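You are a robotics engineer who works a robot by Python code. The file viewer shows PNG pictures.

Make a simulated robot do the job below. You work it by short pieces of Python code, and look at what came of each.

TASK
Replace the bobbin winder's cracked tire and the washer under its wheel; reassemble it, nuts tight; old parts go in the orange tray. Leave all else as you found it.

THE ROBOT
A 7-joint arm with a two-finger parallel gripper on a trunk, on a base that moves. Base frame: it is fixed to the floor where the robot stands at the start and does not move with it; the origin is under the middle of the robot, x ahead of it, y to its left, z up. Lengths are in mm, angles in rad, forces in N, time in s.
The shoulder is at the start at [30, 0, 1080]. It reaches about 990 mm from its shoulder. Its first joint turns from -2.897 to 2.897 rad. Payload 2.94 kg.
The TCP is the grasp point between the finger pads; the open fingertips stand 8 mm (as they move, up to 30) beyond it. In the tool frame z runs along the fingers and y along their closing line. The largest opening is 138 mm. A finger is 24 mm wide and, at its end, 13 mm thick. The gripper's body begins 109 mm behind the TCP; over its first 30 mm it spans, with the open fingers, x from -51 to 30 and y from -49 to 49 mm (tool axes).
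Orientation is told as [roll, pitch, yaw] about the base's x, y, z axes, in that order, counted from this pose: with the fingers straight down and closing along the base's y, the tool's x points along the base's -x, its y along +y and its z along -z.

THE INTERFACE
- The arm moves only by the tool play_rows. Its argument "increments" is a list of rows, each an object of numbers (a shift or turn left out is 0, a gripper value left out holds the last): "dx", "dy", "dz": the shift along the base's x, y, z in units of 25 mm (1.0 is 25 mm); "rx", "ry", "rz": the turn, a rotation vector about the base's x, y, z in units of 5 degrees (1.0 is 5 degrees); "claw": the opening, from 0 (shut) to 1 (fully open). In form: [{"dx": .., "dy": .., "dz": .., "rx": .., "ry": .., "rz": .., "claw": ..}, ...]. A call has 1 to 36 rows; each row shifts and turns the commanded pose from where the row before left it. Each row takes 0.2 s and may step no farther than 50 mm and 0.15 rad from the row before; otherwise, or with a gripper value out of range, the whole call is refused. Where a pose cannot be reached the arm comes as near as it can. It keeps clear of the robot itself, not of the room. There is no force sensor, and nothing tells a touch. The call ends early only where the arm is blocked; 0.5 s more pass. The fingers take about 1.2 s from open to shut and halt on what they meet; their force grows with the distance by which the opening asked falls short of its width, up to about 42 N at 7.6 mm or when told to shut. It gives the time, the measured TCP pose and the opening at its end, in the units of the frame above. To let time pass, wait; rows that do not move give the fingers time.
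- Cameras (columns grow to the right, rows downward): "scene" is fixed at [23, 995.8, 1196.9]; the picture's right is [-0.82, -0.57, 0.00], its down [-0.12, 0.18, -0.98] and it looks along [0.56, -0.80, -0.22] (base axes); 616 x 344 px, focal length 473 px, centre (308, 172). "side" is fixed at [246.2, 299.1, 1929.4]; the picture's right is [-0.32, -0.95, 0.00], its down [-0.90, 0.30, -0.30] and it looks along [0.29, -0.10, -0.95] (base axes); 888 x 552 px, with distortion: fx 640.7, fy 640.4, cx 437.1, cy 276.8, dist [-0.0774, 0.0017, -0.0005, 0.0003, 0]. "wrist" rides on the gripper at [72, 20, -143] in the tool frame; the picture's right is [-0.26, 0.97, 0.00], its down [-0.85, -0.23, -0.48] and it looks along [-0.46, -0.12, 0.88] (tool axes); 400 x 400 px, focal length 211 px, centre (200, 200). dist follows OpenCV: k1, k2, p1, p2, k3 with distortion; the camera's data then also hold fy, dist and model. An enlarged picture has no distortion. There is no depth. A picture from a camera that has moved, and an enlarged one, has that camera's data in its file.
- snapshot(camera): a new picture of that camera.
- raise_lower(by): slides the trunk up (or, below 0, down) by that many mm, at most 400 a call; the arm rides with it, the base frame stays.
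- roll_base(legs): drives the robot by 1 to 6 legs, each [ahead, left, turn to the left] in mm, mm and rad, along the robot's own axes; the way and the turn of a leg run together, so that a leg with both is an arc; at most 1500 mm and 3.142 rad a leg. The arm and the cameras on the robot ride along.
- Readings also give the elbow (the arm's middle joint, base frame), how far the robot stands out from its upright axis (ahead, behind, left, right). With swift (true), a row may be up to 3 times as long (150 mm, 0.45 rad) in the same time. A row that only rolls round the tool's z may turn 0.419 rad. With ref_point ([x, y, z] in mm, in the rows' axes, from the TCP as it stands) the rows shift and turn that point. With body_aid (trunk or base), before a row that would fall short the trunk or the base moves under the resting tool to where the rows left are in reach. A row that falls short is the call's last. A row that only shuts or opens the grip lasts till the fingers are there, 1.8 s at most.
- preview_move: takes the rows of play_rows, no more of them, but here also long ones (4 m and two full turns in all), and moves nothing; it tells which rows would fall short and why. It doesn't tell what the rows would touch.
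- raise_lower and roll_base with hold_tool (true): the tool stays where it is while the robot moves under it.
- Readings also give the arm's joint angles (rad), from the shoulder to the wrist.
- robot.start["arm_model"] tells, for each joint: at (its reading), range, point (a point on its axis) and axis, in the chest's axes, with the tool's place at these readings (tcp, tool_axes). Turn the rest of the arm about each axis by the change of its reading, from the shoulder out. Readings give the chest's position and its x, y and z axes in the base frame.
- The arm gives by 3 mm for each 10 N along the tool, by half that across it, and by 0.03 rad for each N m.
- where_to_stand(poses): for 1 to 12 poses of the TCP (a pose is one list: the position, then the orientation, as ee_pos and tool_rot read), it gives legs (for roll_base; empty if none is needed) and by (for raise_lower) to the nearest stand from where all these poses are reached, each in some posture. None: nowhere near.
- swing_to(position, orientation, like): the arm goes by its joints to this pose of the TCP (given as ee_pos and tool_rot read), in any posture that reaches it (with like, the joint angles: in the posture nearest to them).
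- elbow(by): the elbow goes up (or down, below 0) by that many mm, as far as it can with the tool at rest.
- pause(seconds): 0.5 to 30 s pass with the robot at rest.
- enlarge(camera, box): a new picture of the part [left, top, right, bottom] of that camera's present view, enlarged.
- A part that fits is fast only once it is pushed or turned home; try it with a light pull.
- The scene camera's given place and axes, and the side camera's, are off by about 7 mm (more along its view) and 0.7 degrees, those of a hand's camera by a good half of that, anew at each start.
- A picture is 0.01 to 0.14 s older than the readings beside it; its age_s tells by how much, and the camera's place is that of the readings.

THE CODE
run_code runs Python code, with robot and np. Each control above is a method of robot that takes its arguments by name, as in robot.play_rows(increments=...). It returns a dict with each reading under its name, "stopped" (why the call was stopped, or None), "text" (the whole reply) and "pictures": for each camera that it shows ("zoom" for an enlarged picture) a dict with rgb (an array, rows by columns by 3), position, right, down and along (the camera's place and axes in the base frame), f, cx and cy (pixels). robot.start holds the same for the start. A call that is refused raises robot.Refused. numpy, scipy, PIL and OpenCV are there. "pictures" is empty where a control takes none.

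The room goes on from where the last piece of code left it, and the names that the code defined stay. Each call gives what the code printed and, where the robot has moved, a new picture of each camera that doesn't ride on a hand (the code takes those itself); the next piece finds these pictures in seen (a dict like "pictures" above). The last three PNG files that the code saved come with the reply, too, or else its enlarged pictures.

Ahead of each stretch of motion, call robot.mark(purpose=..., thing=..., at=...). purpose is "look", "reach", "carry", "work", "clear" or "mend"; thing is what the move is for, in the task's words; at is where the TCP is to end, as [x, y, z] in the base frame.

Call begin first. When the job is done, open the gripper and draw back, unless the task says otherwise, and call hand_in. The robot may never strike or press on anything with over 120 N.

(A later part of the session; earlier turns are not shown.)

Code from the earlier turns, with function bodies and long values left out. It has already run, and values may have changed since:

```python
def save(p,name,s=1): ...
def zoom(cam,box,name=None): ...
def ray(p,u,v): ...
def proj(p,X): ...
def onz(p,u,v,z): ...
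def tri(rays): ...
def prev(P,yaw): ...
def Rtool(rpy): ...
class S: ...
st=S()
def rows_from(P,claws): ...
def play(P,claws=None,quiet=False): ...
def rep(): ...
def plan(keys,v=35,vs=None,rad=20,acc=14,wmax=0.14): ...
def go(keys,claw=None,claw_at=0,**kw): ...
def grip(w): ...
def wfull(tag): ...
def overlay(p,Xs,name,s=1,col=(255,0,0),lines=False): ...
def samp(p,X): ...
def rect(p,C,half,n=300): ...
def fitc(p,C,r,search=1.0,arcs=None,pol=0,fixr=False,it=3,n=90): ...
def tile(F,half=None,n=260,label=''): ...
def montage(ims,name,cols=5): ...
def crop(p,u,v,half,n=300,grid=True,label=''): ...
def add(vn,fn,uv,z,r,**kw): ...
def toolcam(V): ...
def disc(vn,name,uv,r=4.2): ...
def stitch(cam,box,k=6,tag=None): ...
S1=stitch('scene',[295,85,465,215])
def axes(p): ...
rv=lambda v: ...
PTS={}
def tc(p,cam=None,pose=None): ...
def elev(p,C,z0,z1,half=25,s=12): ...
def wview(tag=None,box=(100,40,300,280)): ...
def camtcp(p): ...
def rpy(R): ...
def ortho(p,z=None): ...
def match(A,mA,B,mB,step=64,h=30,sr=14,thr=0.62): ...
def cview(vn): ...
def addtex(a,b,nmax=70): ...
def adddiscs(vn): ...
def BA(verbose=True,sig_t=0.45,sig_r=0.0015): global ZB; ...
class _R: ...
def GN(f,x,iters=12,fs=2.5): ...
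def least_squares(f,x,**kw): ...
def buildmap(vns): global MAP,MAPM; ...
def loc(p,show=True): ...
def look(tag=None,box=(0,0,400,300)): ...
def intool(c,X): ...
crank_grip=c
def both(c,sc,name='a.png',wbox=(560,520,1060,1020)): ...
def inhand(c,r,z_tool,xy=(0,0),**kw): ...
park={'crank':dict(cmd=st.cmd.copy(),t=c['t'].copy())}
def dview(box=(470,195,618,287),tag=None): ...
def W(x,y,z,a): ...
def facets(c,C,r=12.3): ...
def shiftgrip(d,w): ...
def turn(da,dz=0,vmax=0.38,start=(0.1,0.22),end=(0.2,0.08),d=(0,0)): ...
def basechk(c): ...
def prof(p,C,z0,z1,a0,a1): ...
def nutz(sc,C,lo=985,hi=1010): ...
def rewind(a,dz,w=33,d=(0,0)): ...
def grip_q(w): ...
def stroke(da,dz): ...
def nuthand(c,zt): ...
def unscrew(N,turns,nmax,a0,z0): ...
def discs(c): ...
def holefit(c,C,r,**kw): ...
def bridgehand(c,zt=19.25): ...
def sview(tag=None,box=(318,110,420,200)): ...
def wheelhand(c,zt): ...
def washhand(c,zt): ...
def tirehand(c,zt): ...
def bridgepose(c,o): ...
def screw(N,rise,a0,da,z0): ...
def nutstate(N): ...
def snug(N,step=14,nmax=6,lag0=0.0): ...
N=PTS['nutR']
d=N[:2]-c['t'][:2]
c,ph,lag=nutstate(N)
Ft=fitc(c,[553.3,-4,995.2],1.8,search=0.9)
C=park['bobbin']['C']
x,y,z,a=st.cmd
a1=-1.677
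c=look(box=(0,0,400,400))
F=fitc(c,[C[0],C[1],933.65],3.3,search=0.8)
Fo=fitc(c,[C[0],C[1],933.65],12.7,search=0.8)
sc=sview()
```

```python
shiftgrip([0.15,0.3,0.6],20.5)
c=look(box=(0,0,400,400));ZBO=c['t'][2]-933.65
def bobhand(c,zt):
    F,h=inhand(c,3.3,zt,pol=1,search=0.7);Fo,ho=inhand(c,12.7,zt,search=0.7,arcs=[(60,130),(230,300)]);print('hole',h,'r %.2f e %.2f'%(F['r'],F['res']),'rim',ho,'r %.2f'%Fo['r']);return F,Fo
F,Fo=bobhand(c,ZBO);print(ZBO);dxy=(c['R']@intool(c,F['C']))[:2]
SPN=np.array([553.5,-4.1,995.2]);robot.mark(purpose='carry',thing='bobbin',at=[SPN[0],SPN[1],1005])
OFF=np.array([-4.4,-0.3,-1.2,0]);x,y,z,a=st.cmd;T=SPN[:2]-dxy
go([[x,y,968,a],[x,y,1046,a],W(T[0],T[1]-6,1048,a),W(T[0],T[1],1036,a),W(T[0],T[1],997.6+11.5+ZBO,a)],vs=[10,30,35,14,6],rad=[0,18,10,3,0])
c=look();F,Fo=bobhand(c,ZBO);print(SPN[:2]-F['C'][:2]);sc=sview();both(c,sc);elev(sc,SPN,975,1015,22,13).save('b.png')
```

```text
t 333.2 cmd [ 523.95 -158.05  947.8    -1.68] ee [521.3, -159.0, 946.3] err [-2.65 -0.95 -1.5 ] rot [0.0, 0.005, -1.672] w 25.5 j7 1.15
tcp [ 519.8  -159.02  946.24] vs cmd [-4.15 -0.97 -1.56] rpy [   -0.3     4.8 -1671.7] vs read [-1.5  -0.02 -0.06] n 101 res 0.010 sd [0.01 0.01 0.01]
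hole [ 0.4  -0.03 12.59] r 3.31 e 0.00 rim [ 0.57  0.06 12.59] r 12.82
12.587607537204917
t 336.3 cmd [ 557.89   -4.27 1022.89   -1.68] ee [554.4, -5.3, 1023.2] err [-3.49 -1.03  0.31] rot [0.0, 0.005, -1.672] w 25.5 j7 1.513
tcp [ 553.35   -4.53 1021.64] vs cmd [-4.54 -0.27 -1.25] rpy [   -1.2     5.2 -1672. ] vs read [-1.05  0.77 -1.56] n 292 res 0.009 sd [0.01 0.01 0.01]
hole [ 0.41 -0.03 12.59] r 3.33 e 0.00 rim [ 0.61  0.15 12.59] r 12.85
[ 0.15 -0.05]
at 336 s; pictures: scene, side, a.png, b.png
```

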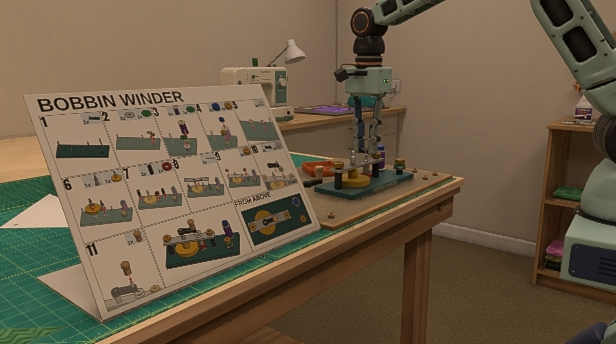

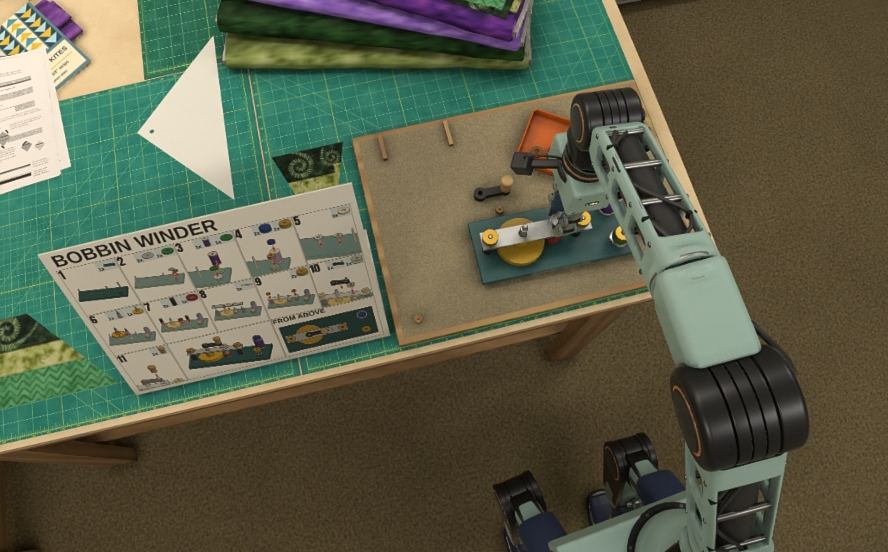

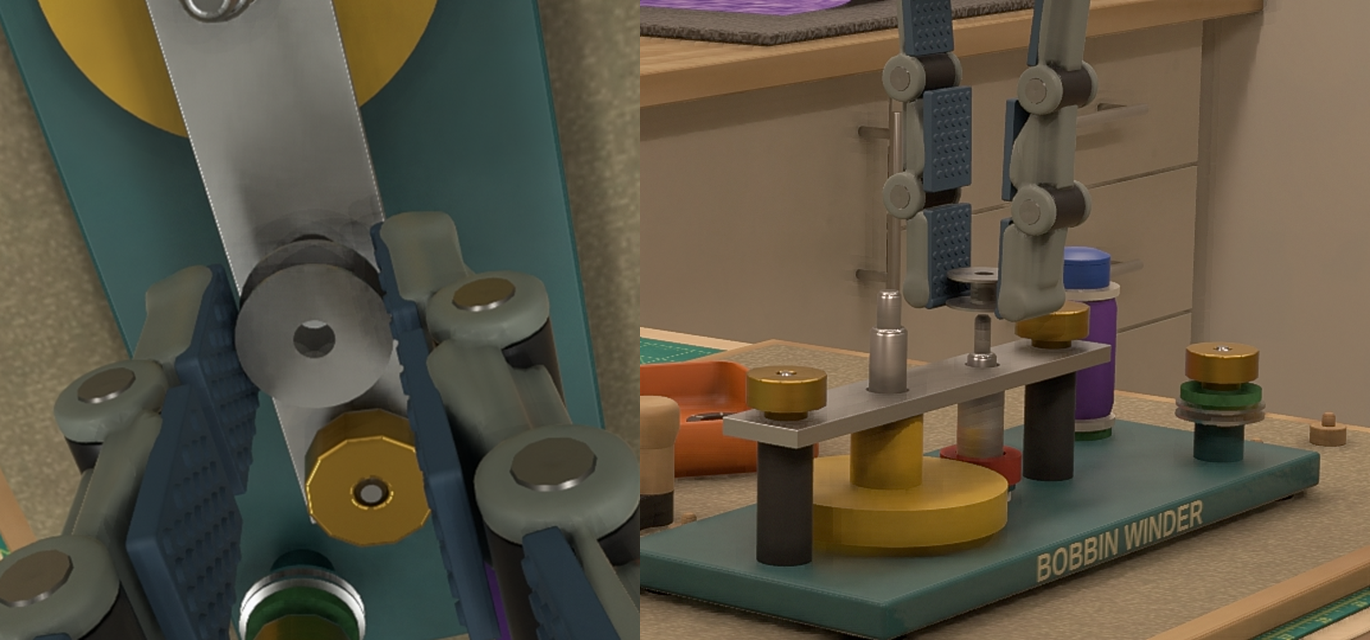

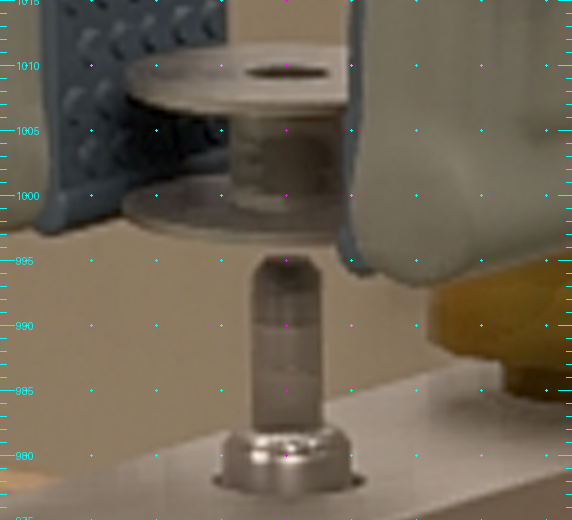

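```python
x,y,z,a=st.cmd;x+=0.1
play([[x,y,z-1,a],[x,y,z-2.8,a],[x,y,z-5.5,a],[x,y,z-8.5,a],[x,y,z-11.5,a],[x,y,z-14.3,a],[x,y,1007.0,a]])
c=look();F,Fo=bobhand(c,ZBO);print('top',c['t'][2]-ZBO)
assert c['t'][2]<1006.8
robot.mark(purpose='work',thing='bobbin',at=[SPN[0],SPN[1],1005.5])
play([[x,y,1005.6,a],[x,y,1004.3,a],[x,y,1003.2,a]])
c=look();zs=c['t'][2];F,Fo=bobhand(c,ZBO);print('pressed top',zs-ZBO);sc1=sview()
play([[x,y,1005.5,a],[x,y,zs+1.2+0.6,a],[x,y,zs+1.2+1.2,a]])
c=look();F,Fo=bobhand(c,ZBO);print('pulled',c['t'][2]-zs);sc=sview();montage([elev(p,SPN,972,1002,22,13) for p in(sc1,sc,tc(S1))],'a.png')
```

```text
t 338.1 cmd [ 557.99   -4.27 1007.     -1.68] ee [554.9, -6.5, 1006.0] err [-3.09 -2.23 -1.  ] rot [0.0, 0.005, -1.672] w 25.5 j7 1.504
tcp [ 553.18   -5.38 1005.85] vs cmd [-4.81 -1.11 -1.15] rpy [   -0.2     5.5 -1671.5] vs read [-1.72  1.12 -0.15] n 266 res 0.009 sd [0.01 0.01 0.01]
hole [ 0.45 -0.01 12.59] r 3.35 e 0.00 rim [ 0.63  0.15 12.59] r 12.84
top 993.263693784065
t 338.7 cmd [ 557.99   -4.27 1003.2    -1.68] ee [554.7, -6.4, 1005.7] err [-3.29 -2.13  2.5 ] rot [0.002, 0.005, -1.672] w 25.5 j7 1.504
tcp [ 553.09   -5.33 1005.67] vs cmd [-4.9  -1.06  2.47] rpy [    1.7     6.  -1671.8] vs read [-1.61  1.07 -0.03] n 266 res 0.009 sd [0.01 0.01 0.01]
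hole [ 0.45 -0.01 12.59] r 3.35 e 0.00 rim [ 0.63  0.13 12.59] r 12.84
pressed top 993.0778596722479
t 339.6 cmd [ 557.99   -4.27 1008.07   -1.68] ee [555.4, -6.0, 1006.0] err [-2.59 -1.73 -2.07] rot [0.0, 0.003, -1.672] w 25.5 j7 1.508
tcp [ 553.75   -4.9  1005.94] vs cmd [-4.24 -0.63 -2.12] rpy [   -0.7     4.6 -1672.2] vs read [-1.65  1.1  -0.06] n 269 res 0.009 sd [0.01 0.01 0.01]
hole [ 0.45 -0.02 12.59] r 3.35 e 0.00 rim [ 0.62  0.13 12.59] r 12.84
pulled 0.27858935749964076
at 340 s; pictures: scene, side, a.png
```

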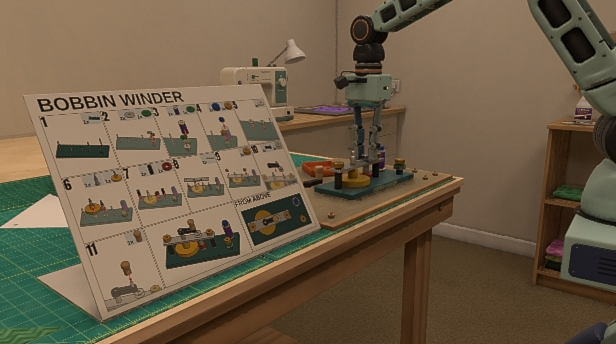

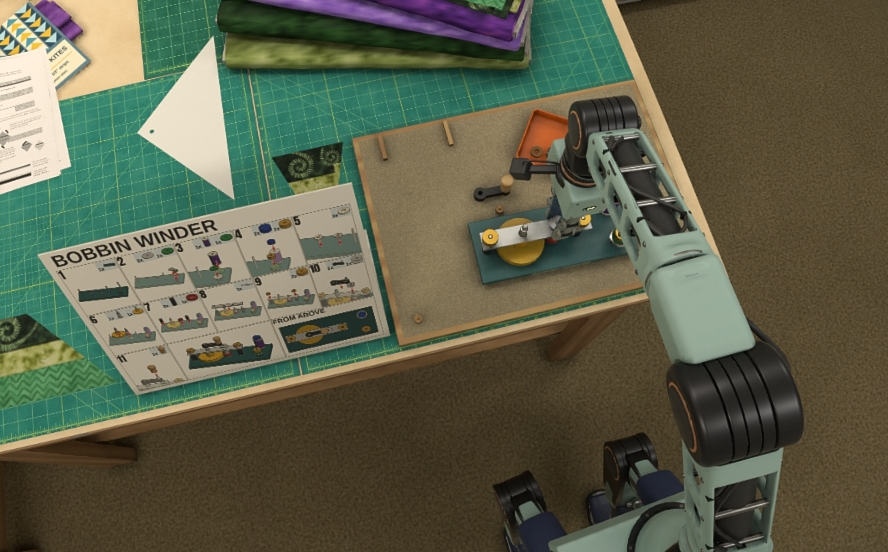

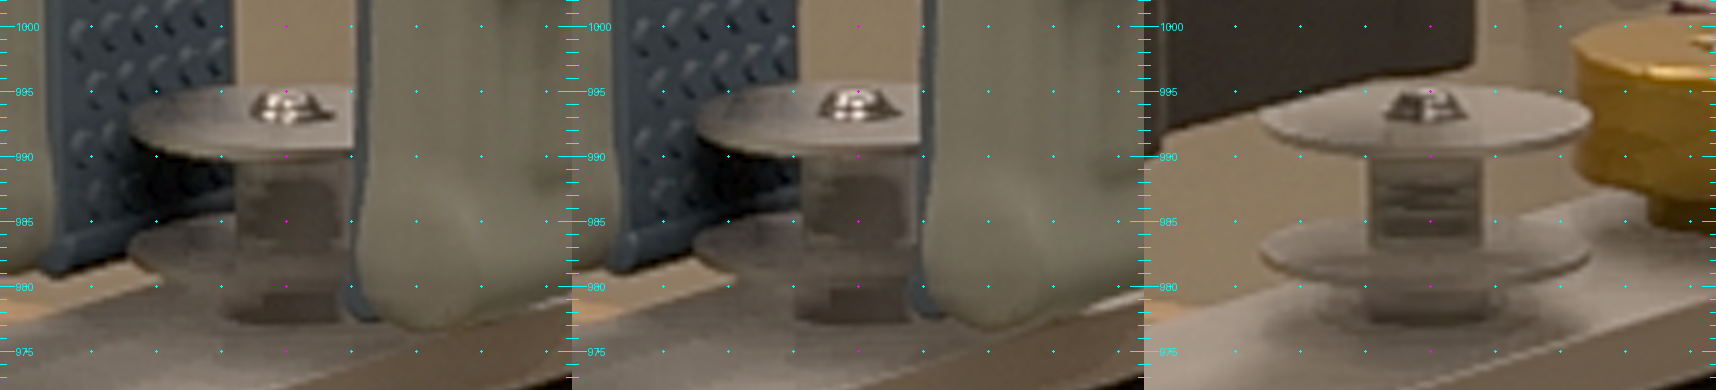

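```python
x,y,z,a=st.cmd
play([[x,y+0.3,z+0.7,a],[x,y+0.3,z+1.3,a]])
c=look();F,Fo=bobhand(c,ZBO);print('pulled',c['t'][2]-zs);sc2=sview();montage([elev(p,SPN,932,1002,22,13) for p in(sc1,sc2)],'a.png')
```

```text
t 340.1 cmd [ 557.99   -3.97 1009.37   -1.68] ee [556.2, -4.5, 1007.1] err [-1.79 -0.53 -2.27] rot [0.0, 0.003, -1.672] w 25.5 j7 1.508
tcp [ 553.69   -4.68 1007.13] vs cmd [-4.3  -0.72 -2.23] rpy [   -0.4     4.9 -1671.8] vs read [-2.51 -0.18  0.03] n 265 res 0.009 sd [0.01 0.01 0.01]
hole [ 0.43 -0.02 12.59] r 3.33 e 0.00 rim [ 0.62  0.11 12.59] r 12.84
pulled 1.468403460206332
at 340 s; pictures: scene, side, a.png
```

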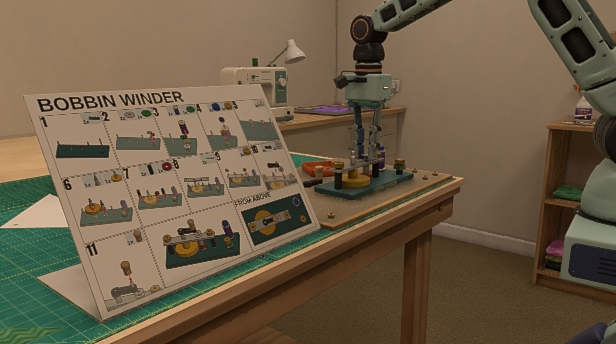

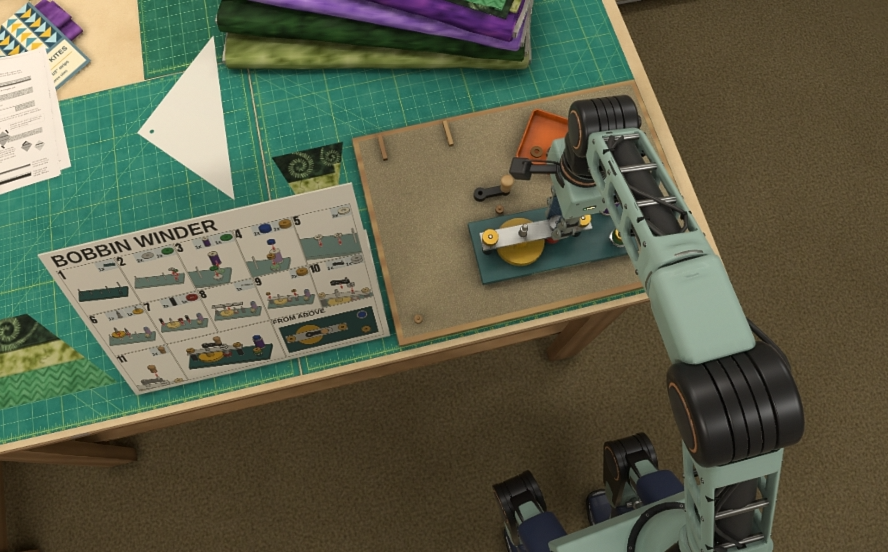

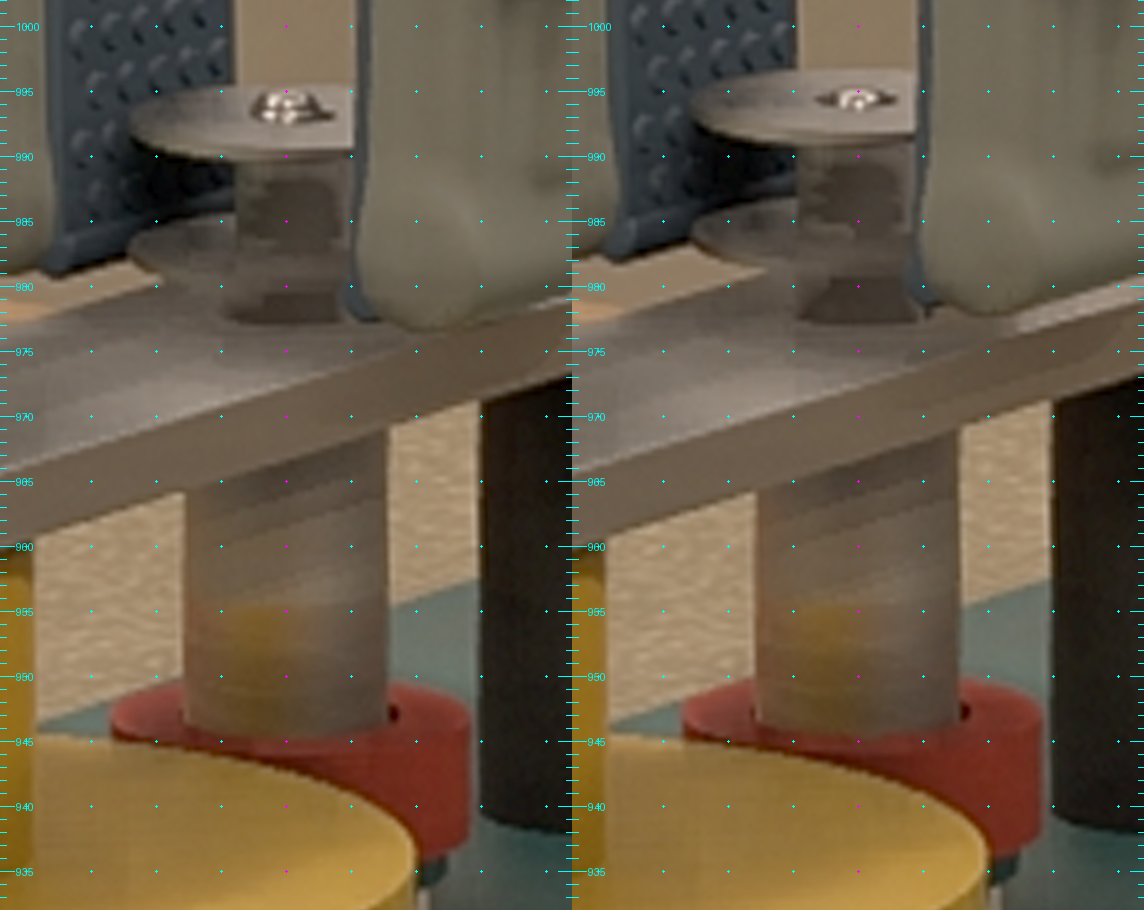

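```python
import inspect
print(st.cmd, OFF, park)
c=look()
print(c['t'])
from PIL import Image
Image.fromarray(c['rgb']).resize((1000,1000),Image.LANCZOS).save('a.png')
```

```text
[ 557.99   -3.97 1009.37   -1.68] [-4.4 -0.3 -1.2  0. ] {'crank': {'cmd': array([670.  ,  80.  , 942.  ,  -1.68]), 't': array([667.7 ,  80.3 , 942.17]), 'C': array([668.29,  80.29, 927.8 ])}, 'bobbin': {'cmd': array([ 521.35, -158.4 ,  946.2 ,   -1.68]), 't': array([ 519.84, -158.52,  946.91]), 'C': array([ 519.8 , -158.45,  933.65])}, 'nutR': {'cmd': array([ 462.45, -154.65,  949.3 ,    0.  ]), 't': array([ 461.27, -154.5 ,  949.95]), 'C': array([ 460.4 , -154.48,  936.2 ]), 'ph': np.float64(5.727362274844896)}, 'nutL': {'cmd': array([633.89,  58.  , 950.  ,   3.04]), 't': array([631.13,  57.91, 950.24]), 'C': array([631.58,  57.81, 936.4 ]), 'ph': np.float64(1.3026578787044458)}, 'bridge': {'cmd': array([624.3 , 195.2 , 941.3 ,  -0.11]), 't': array([622.24, 194.82, 941.27]), 'holes': {'R': array([546.35, 203.34, 922.09]), 'spin': array([589.34, 198.78, 922.05]), 'shaft': array([643.25, 193.05, 922.  ]), 'L': array([696.7 , 187.36, 921.96])}}, 'wheel': {'cmd': array([493.8 , 248.1 , 962.8 ,   0.86]), 't': array([491.59, 247.94, 962.69]), 'C': array([491.79, 248.3 , 934.3 ]), 'tip': array([491.62, 248.22, 998.5 ])}}
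tcp [ 553.69   -4.68 1007.13] vs cmd [-4.3  -0.72 -2.23] rpy [   -0.4     4.9 -1671.8] vs read [-2.51 -0.18  0.03] n 265 res 0.009 sd [0.01 0.01 0.01]
[ 553.69   -4.68 1007.13]
at 340 s; pictures: a.png
```

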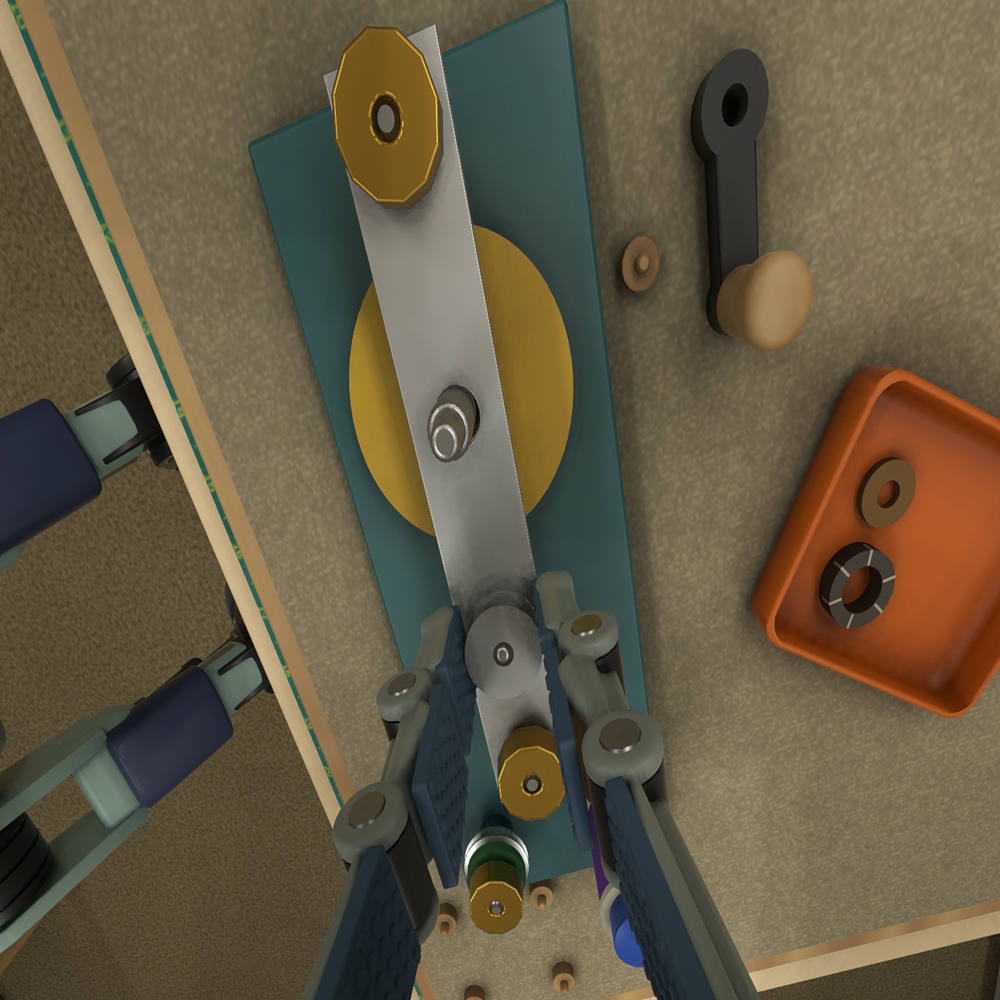

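```python
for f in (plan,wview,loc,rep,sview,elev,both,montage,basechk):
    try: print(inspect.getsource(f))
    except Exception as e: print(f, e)
F=fitc(c,[559,50.6,1011.2],2.35,search=1.0); print(F['C'],F['r'],F['res'],F['uv'])
print(c['position'],c['f'])
G=fitc(c,[668.3,80.3,927.7],4.3,search=1.2,pol=1); print(G['C'],G['r'],G['res'],G['uv'])
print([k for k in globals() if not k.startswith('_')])
```

```text
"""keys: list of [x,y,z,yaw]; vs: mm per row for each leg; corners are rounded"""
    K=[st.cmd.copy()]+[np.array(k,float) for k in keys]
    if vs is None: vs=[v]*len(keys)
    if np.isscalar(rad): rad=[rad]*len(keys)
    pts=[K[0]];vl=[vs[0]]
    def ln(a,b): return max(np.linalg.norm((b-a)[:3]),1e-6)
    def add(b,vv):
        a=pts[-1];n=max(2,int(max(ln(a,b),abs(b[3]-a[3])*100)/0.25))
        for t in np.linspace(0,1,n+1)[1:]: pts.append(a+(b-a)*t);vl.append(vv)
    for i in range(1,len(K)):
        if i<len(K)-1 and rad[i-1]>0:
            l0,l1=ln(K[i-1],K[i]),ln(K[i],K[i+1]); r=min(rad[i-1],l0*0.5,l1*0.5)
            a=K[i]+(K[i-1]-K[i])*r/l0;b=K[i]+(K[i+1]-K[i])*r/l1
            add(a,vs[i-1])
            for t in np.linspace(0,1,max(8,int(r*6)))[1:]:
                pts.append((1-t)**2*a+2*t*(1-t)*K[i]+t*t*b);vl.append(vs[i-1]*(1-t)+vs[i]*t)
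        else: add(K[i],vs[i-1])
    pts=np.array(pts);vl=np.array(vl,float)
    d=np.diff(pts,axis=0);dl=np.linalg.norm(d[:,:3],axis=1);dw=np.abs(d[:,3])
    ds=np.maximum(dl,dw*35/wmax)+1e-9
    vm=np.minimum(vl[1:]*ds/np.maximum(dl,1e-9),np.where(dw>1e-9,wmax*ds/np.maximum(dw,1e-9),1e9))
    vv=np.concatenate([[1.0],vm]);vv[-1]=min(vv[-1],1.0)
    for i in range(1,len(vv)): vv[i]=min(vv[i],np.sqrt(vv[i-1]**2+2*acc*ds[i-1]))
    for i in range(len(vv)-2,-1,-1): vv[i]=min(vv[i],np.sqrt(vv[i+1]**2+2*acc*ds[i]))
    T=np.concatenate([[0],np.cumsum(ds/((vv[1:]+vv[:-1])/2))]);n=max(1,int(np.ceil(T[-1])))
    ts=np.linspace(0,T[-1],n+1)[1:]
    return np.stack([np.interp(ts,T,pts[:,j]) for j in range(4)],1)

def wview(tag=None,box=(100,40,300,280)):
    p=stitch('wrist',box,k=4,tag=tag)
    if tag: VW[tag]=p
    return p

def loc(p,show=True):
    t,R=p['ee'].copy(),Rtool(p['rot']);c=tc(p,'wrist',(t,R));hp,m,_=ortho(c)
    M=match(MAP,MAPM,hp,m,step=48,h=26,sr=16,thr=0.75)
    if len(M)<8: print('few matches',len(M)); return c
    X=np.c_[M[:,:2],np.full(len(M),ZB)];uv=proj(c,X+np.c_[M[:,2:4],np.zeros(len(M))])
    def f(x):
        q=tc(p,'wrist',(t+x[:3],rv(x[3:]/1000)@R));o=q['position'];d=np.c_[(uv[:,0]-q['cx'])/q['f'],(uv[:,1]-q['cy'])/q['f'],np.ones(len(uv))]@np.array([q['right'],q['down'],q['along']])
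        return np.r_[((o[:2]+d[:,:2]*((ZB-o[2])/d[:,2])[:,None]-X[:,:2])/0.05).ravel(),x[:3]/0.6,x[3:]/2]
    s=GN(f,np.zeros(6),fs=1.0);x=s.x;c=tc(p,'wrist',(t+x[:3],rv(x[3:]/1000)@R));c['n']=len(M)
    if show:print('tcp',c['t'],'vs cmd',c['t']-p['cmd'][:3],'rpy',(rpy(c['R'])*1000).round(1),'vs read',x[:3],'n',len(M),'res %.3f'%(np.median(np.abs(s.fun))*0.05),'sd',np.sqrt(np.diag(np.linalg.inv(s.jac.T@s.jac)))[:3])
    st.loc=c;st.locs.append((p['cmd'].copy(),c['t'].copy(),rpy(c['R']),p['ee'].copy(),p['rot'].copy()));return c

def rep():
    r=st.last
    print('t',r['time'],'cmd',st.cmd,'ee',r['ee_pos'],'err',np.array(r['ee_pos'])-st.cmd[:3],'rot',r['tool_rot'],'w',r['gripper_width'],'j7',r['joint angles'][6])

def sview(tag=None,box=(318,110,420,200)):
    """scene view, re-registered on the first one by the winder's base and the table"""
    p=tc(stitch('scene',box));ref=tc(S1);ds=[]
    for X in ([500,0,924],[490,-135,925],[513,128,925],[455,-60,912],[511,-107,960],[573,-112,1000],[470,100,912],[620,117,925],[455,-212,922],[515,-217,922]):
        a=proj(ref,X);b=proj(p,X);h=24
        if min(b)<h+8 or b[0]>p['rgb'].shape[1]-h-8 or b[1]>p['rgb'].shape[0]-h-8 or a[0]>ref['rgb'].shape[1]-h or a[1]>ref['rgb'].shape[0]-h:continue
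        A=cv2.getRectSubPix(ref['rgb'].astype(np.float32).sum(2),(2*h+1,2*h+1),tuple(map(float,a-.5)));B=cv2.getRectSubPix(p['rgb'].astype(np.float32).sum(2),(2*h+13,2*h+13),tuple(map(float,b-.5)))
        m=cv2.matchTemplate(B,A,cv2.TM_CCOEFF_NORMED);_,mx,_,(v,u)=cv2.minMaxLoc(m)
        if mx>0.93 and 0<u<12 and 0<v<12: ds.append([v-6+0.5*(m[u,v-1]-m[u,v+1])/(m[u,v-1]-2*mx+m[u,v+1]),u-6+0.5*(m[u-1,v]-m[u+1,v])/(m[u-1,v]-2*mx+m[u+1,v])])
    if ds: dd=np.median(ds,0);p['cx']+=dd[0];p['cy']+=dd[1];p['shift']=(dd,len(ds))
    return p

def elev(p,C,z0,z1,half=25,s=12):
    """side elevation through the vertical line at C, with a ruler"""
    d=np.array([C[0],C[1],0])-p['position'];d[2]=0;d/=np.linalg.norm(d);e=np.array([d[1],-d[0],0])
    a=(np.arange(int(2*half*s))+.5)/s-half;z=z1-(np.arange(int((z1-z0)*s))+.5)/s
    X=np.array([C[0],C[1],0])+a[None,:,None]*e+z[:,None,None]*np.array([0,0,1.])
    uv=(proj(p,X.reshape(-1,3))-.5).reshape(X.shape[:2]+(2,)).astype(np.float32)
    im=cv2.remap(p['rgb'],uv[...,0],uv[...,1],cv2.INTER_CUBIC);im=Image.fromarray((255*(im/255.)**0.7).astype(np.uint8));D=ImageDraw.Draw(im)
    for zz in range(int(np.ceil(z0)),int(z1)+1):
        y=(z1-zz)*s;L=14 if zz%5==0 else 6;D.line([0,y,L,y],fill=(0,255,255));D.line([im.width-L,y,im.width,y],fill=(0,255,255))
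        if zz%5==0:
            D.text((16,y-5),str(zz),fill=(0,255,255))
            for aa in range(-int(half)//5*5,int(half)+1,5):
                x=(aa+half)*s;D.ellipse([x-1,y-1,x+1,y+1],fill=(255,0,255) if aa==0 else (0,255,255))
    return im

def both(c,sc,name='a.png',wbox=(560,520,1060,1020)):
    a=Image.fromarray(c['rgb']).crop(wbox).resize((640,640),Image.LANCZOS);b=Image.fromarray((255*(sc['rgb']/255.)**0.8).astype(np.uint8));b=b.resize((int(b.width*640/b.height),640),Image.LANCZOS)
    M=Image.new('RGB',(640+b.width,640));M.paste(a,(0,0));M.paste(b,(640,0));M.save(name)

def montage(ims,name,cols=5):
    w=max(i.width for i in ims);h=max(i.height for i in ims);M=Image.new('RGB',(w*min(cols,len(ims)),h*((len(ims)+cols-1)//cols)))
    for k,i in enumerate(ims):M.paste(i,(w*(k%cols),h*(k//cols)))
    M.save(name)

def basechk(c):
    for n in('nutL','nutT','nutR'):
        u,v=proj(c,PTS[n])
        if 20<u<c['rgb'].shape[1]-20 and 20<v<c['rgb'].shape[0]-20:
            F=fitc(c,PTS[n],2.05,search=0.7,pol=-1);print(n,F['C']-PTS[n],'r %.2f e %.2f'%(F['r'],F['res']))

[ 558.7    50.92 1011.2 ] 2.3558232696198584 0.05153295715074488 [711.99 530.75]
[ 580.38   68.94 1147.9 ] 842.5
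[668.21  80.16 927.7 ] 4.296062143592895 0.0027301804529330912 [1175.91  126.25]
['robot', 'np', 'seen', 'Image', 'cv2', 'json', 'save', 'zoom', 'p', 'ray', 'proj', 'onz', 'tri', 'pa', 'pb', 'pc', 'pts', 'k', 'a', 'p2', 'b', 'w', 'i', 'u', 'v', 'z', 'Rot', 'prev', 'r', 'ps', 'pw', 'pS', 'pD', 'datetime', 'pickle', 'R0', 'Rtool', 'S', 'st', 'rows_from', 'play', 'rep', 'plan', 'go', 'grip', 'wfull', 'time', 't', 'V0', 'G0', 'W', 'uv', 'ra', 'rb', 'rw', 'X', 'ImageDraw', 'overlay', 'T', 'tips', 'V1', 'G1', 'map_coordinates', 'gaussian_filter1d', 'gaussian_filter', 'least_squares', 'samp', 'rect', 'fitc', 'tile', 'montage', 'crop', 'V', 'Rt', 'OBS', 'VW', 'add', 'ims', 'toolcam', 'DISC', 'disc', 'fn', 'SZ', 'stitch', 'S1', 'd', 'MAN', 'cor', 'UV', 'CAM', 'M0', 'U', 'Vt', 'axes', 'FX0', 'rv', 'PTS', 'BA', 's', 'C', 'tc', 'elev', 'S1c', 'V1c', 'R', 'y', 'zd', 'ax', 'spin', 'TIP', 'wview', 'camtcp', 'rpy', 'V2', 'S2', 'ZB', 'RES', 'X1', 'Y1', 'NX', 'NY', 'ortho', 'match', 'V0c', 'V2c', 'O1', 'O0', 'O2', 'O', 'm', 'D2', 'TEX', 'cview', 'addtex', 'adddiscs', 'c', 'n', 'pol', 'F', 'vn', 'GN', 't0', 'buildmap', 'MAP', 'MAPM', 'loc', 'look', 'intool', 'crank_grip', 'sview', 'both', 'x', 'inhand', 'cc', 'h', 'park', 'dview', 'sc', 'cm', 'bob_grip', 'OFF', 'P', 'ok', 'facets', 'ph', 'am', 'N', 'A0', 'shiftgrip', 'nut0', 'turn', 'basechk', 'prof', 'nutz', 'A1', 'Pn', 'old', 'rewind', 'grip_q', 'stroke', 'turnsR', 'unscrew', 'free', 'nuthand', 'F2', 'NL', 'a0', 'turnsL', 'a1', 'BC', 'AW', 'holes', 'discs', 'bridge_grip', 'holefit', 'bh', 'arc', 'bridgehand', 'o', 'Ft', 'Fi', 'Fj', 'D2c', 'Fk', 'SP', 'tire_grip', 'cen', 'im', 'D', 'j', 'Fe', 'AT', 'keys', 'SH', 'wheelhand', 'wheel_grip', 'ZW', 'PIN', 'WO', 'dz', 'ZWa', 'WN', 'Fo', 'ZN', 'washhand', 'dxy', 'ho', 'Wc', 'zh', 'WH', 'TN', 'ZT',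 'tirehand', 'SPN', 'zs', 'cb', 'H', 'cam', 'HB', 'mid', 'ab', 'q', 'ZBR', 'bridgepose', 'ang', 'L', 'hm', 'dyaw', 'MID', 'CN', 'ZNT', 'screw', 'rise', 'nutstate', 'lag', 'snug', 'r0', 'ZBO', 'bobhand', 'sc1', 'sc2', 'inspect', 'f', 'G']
at 340 s; pictures: none, as the robot has not moved
```

```python
robot.mark(purpose='work',thing='bobbin',at=[553.6,-4.3,1005.6])
play([[557.99,-3.8,1007.6,-1.677],[557.99,-3.8,1006.0,-1.677]])
robot.mark(purpose='clear',thing='bobbin',at=[553.6,-4.3,1048])
grip(38)
c=look()
F=fitc(c,[553.5,-4.1,993.1],12.5,search=1.0); print('bob',F['C'],F['r'])
sc=sview(); both(c,sc)
```

```text
t 340.9 cmd [ 557.99   -3.8  1006.     -1.68] ee [554.8, -5.8, 1006.7] err [-3.19 -2.    0.7 ] rot [0.0, 0.005, -1.672] w 25.5 j7 1.506
t 341.7 cmd [ 557.99   -3.8  1006.     -1.68] ee [554.7, -5.5, 1004.8] err [-3.29 -1.7  -1.2 ] rot [0.0, 0.005, -1.672] w 38.6 j7 1.506
tcp [ 553.43   -4.65 1004.63] vs cmd [-4.56 -0.85 -1.37] rpy [   -0.6     4.9 -1671.8] vs read [-1.27  0.85 -0.17] n 249 res 0.009 sd [0.01 0.01 0.01]
bob [553.56  -4.22 993.1 ] 12.679664775473203
at 342 s; pictures: scene, side, a.png
```

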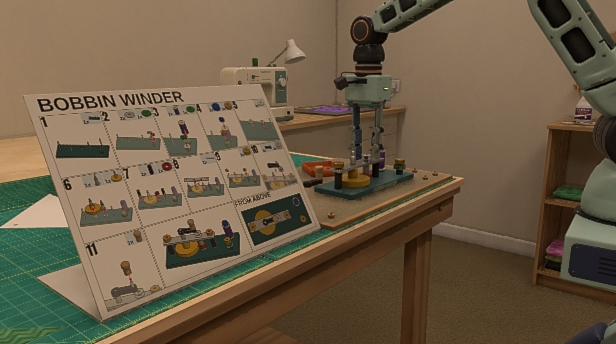

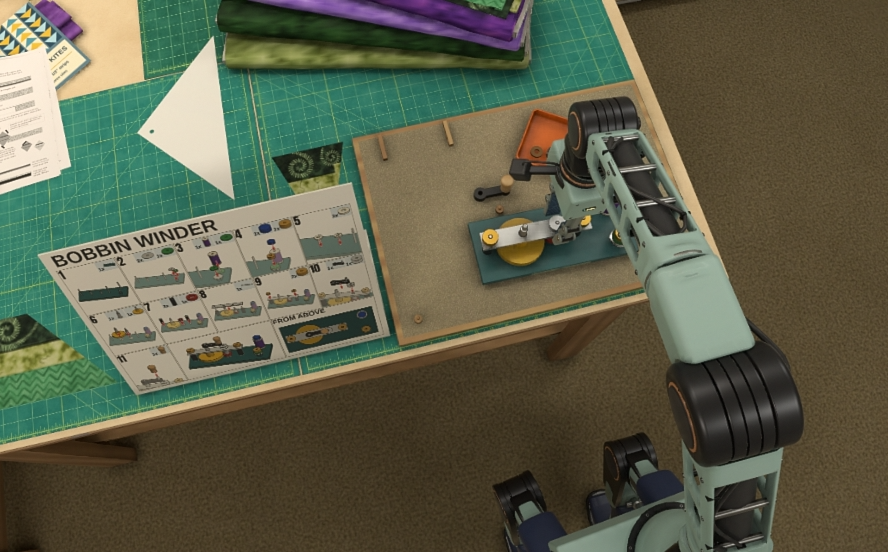

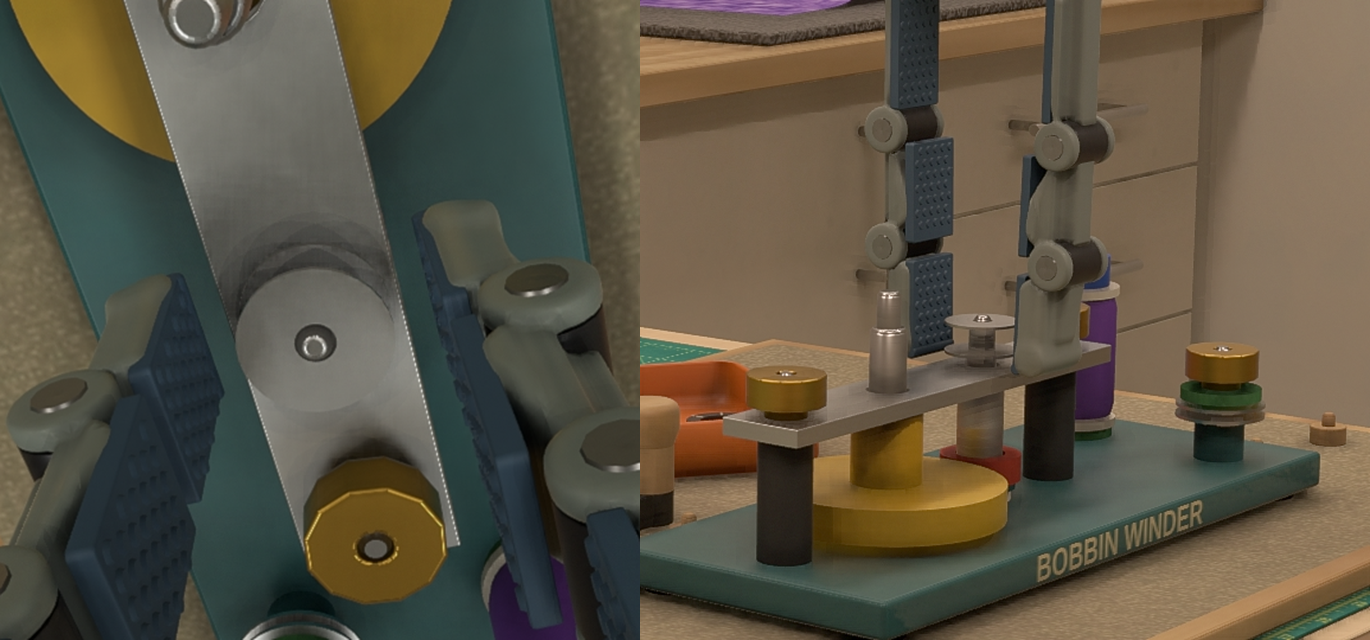

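```python
robot.mark(purpose='reach',thing='crank',at=[668.2,80.2,942.1])
OFF=np.array([-4.2,-0.2,-0.8,0.])
go([[st.cmd[0],st.cmd[1],1052,-1.677],W(668.2,80.2,1046,-1.677),W(668.2,80.2,962,-1.677)],vs=[22,40,30],rad=[18,45,0])
c=look()
G=fitc(c,[668.3,80.3,927.7],4.3,search=1.2,pol=1); print(G['C'],G['r'],G['res'],G['uv'])
print(crank_grip if not isinstance(crank_grip,dict) else {k:v for k,v in crank_grip.items() if k!='rgb'})
sc=sview(box=(280,120,400,220)); both(c,sc)
```

```text
t 344.3 cmd [672.4   80.4  962.8   -1.68] ee [668.8, 80.3, 961.3] err [-3.6 -0.1 -1.5] rot [0.0, 0.005, -1.672] w 38.6 j7 1.663
tcp [667.71  79.39 961.41] vs cmd [-4.69 -1.01 -1.39] rpy [   -0.3     5.1 -1671.6] vs read [-1.09 -0.91  0.11] n 239 res 0.010 sd [0.01 0.01 0.01]
[668.27  80.23 927.7 ] 4.3085155207462105 0.0038025012406299203 [806.76 741.05]
{'position': array([ 585.87,  124.35, 1165.98]), 'right': array([ 0.93, -0.36,  0.  ]), 'down': array([-0.32, -0.82,  0.47]), 'along': array([-0.17, -0.44, -0.88]), 'f': 842.5, 'cx': np.float64(800.0), 'cy': np.float64(800.0), 'age_s': 0.019, 'cam': 'wrist', 'tag': 'V4', 'cmd': array([ 561.1 ,   50.3 , 1025.6 ,   -1.68]), 'ee': array([ 560.3,   49.9, 1025.7]), 'rot': array([ 0.  , -0.  , -1.68]), 'w': 22.2, 't': array([ 559.15,   49.84, 1025.7 ]), 'R': array([[ 0.1 ,  0.99,  0.  ],
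       [ 0.99, -0.1 , -0.  ],
       [-0.  ,  0.  , -1.  ]]), 'n': 404}
at 344 s; pictures: scene, side, a.png
```

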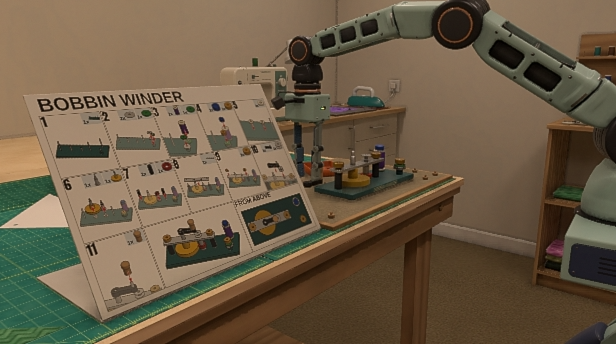

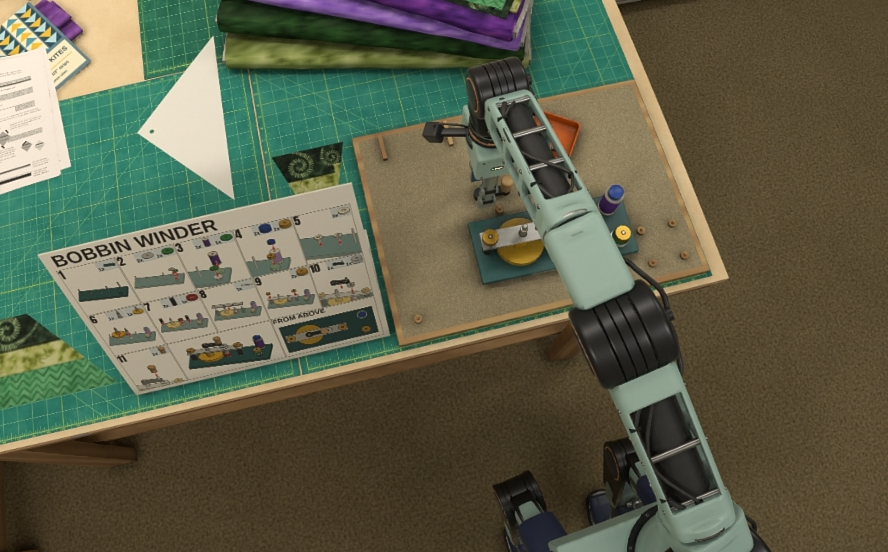

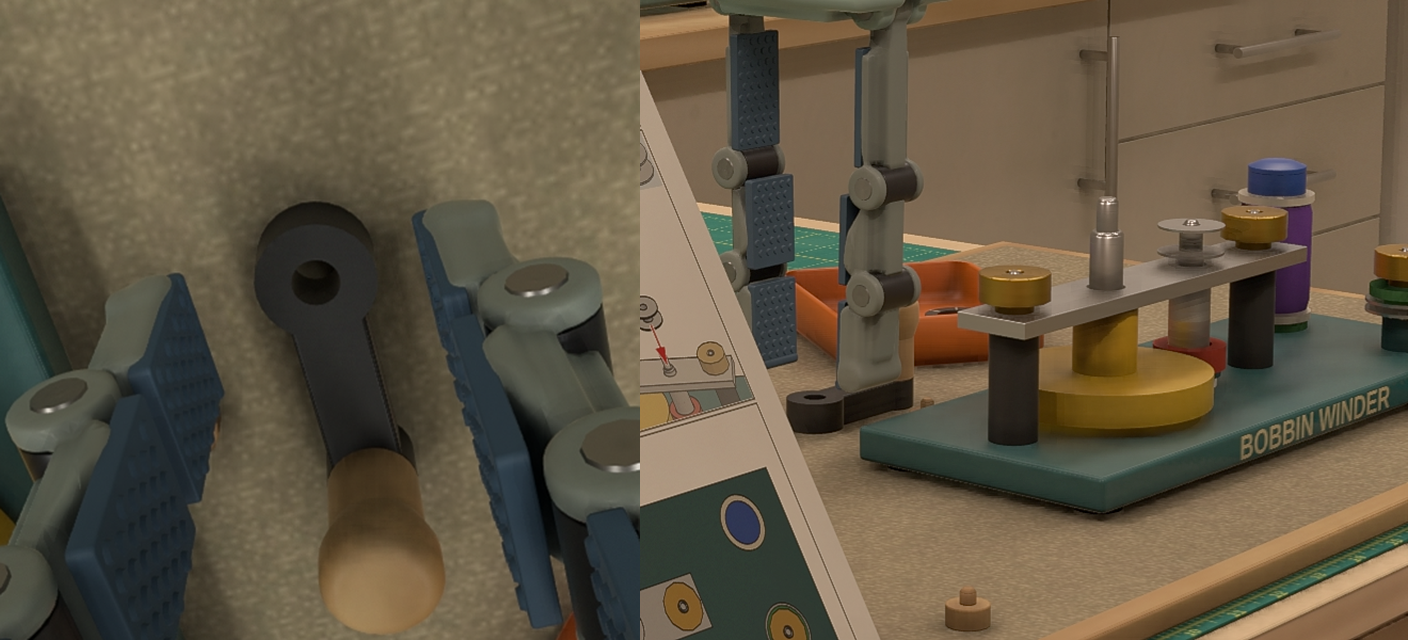

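```python
OFF=np.array([-4.6,-0.7,-1.2,0.])
go([W(667.9,80.2,942.5,-1.677)],v=14)
grip(0)
c=look()
F,h=inhand(c,4.3,14.5,pol=1,search=1.5); print(F['C'],F['r'],F['res'],h)
G=fitc(c,[668.3,80.3,927.7],4.3,search=1.2,pol=1); print(G['C'],G['r'],intool(c,G['C']))
sc=sview(box=(280,120,400,220)); both(c,sc)
```

```text
t 345.3 cmd [672.5   80.9  943.7   -1.68] ee [669.3, 80.4, 942.5] err [-3.2 -0.5 -1.2] rot [0.0, 0.003, -1.672] w 38.6 j7 1.66
t 346.1 cmd [672.5   80.9  943.7   -1.68] ee [669.3, 80.4, 942.8] err [-3.2 -0.5 -0.9] rot [0.0, 0.003, -1.672] w 21.6 j7 1.66
tcp [667.78  80.23 942.19] vs cmd [-4.72 -0.67 -1.51] rpy [   -0.4     4.9 -1671.4] vs read [-1.52 -0.17 -0.61] n 211 res 0.009 sd [0.01 0.01 0.01]
[667.82  80.07 927.69] 4.308403500392011 0.03180429199660882 [-0.23  0.06 14.5 ]
[667.83  80.07 927.7 ] 4.308178809311189 [-0.23  0.07 14.49]
at 346 s; pictures: scene, side, a.png
```

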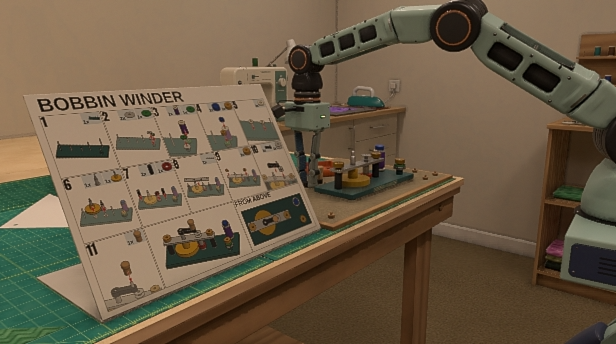

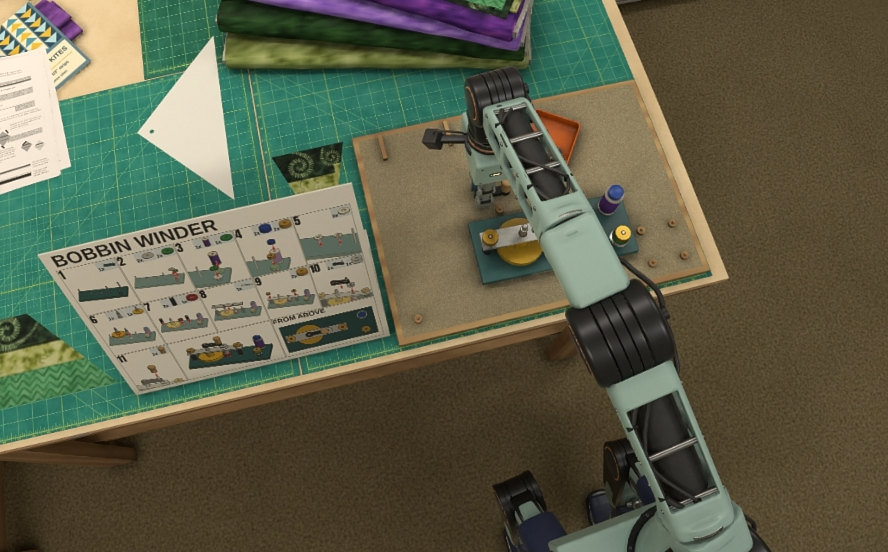

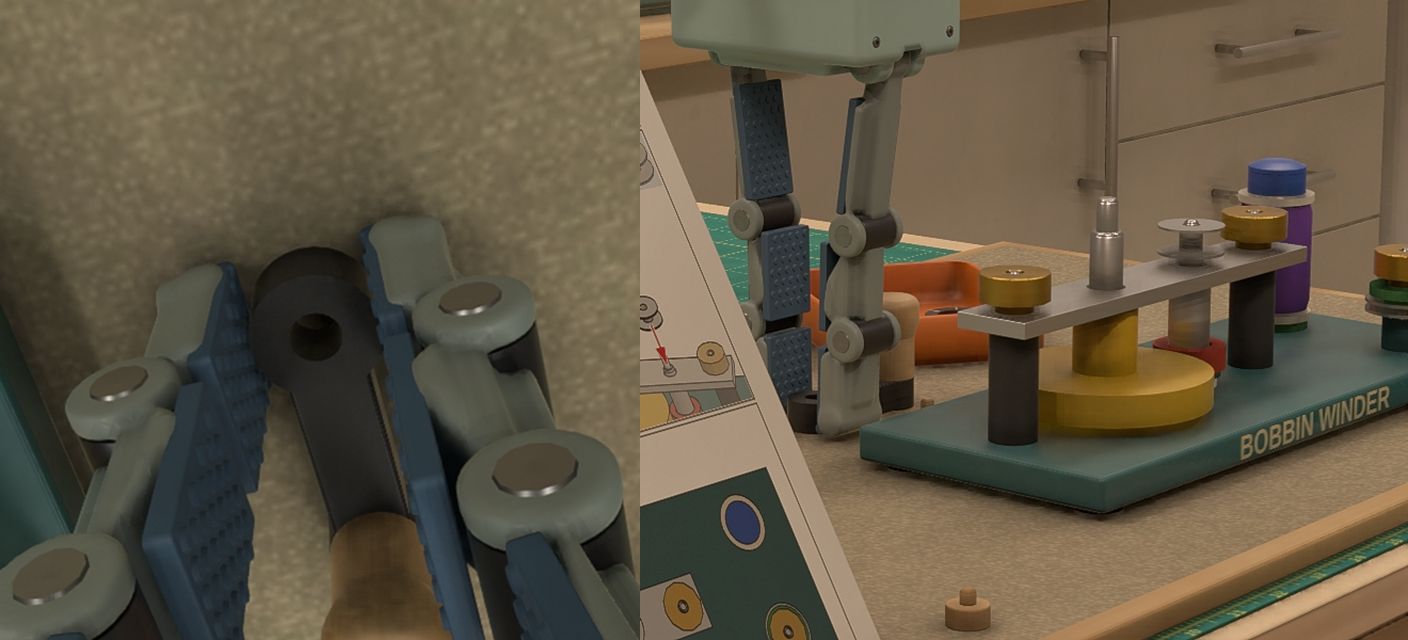

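```python
robot.mark(purpose='carry',thing='crank',at=[558.7,51.1,1025.9])
OFF=np.array([-4.5,-0.4,-1.2,0.])
go([[st.cmd[0],st.cmd[1],1060,-1.677],W(558.7,51.1,1058,-1.677),W(558.7,51.1,1041.5,-1.677)],vs=[30,32,10],rad=[45,10,0])
c=look()
F,h=inhand(c,4.3,14.5,pol=1,search=1.5); print(F['C'],F['r'],F['res'],h)
sc=sview(); both(c,sc)
elev(sc,[558.7,50.9],990,1050,half=50,s=12).save('b.png')
```

```text
t 348.6 cmd [ 563.2    51.5  1042.7    -1.68] ee [558.7, 50.3, 1041.9] err [-4.5 -1.2 -0.8] rot [-0.004, 0.0, -1.673] w 21.6 j7 1.62
tcp [ 558.95   51.33 1040.52] vs cmd [-4.25 -0.17 -2.18] rpy [   -3.6     0.3 -1672. ] vs read [ 0.25  1.03 -1.38] n 457 res 0.008 sd [0.01 0.01 0.01]
[ 558.92   51.11 1026.02] 4.313990136011101 0.03153819998441078 [-0.23  0.05 14.5 ]
at 349 s; pictures: scene, side, a.png, b.png
```

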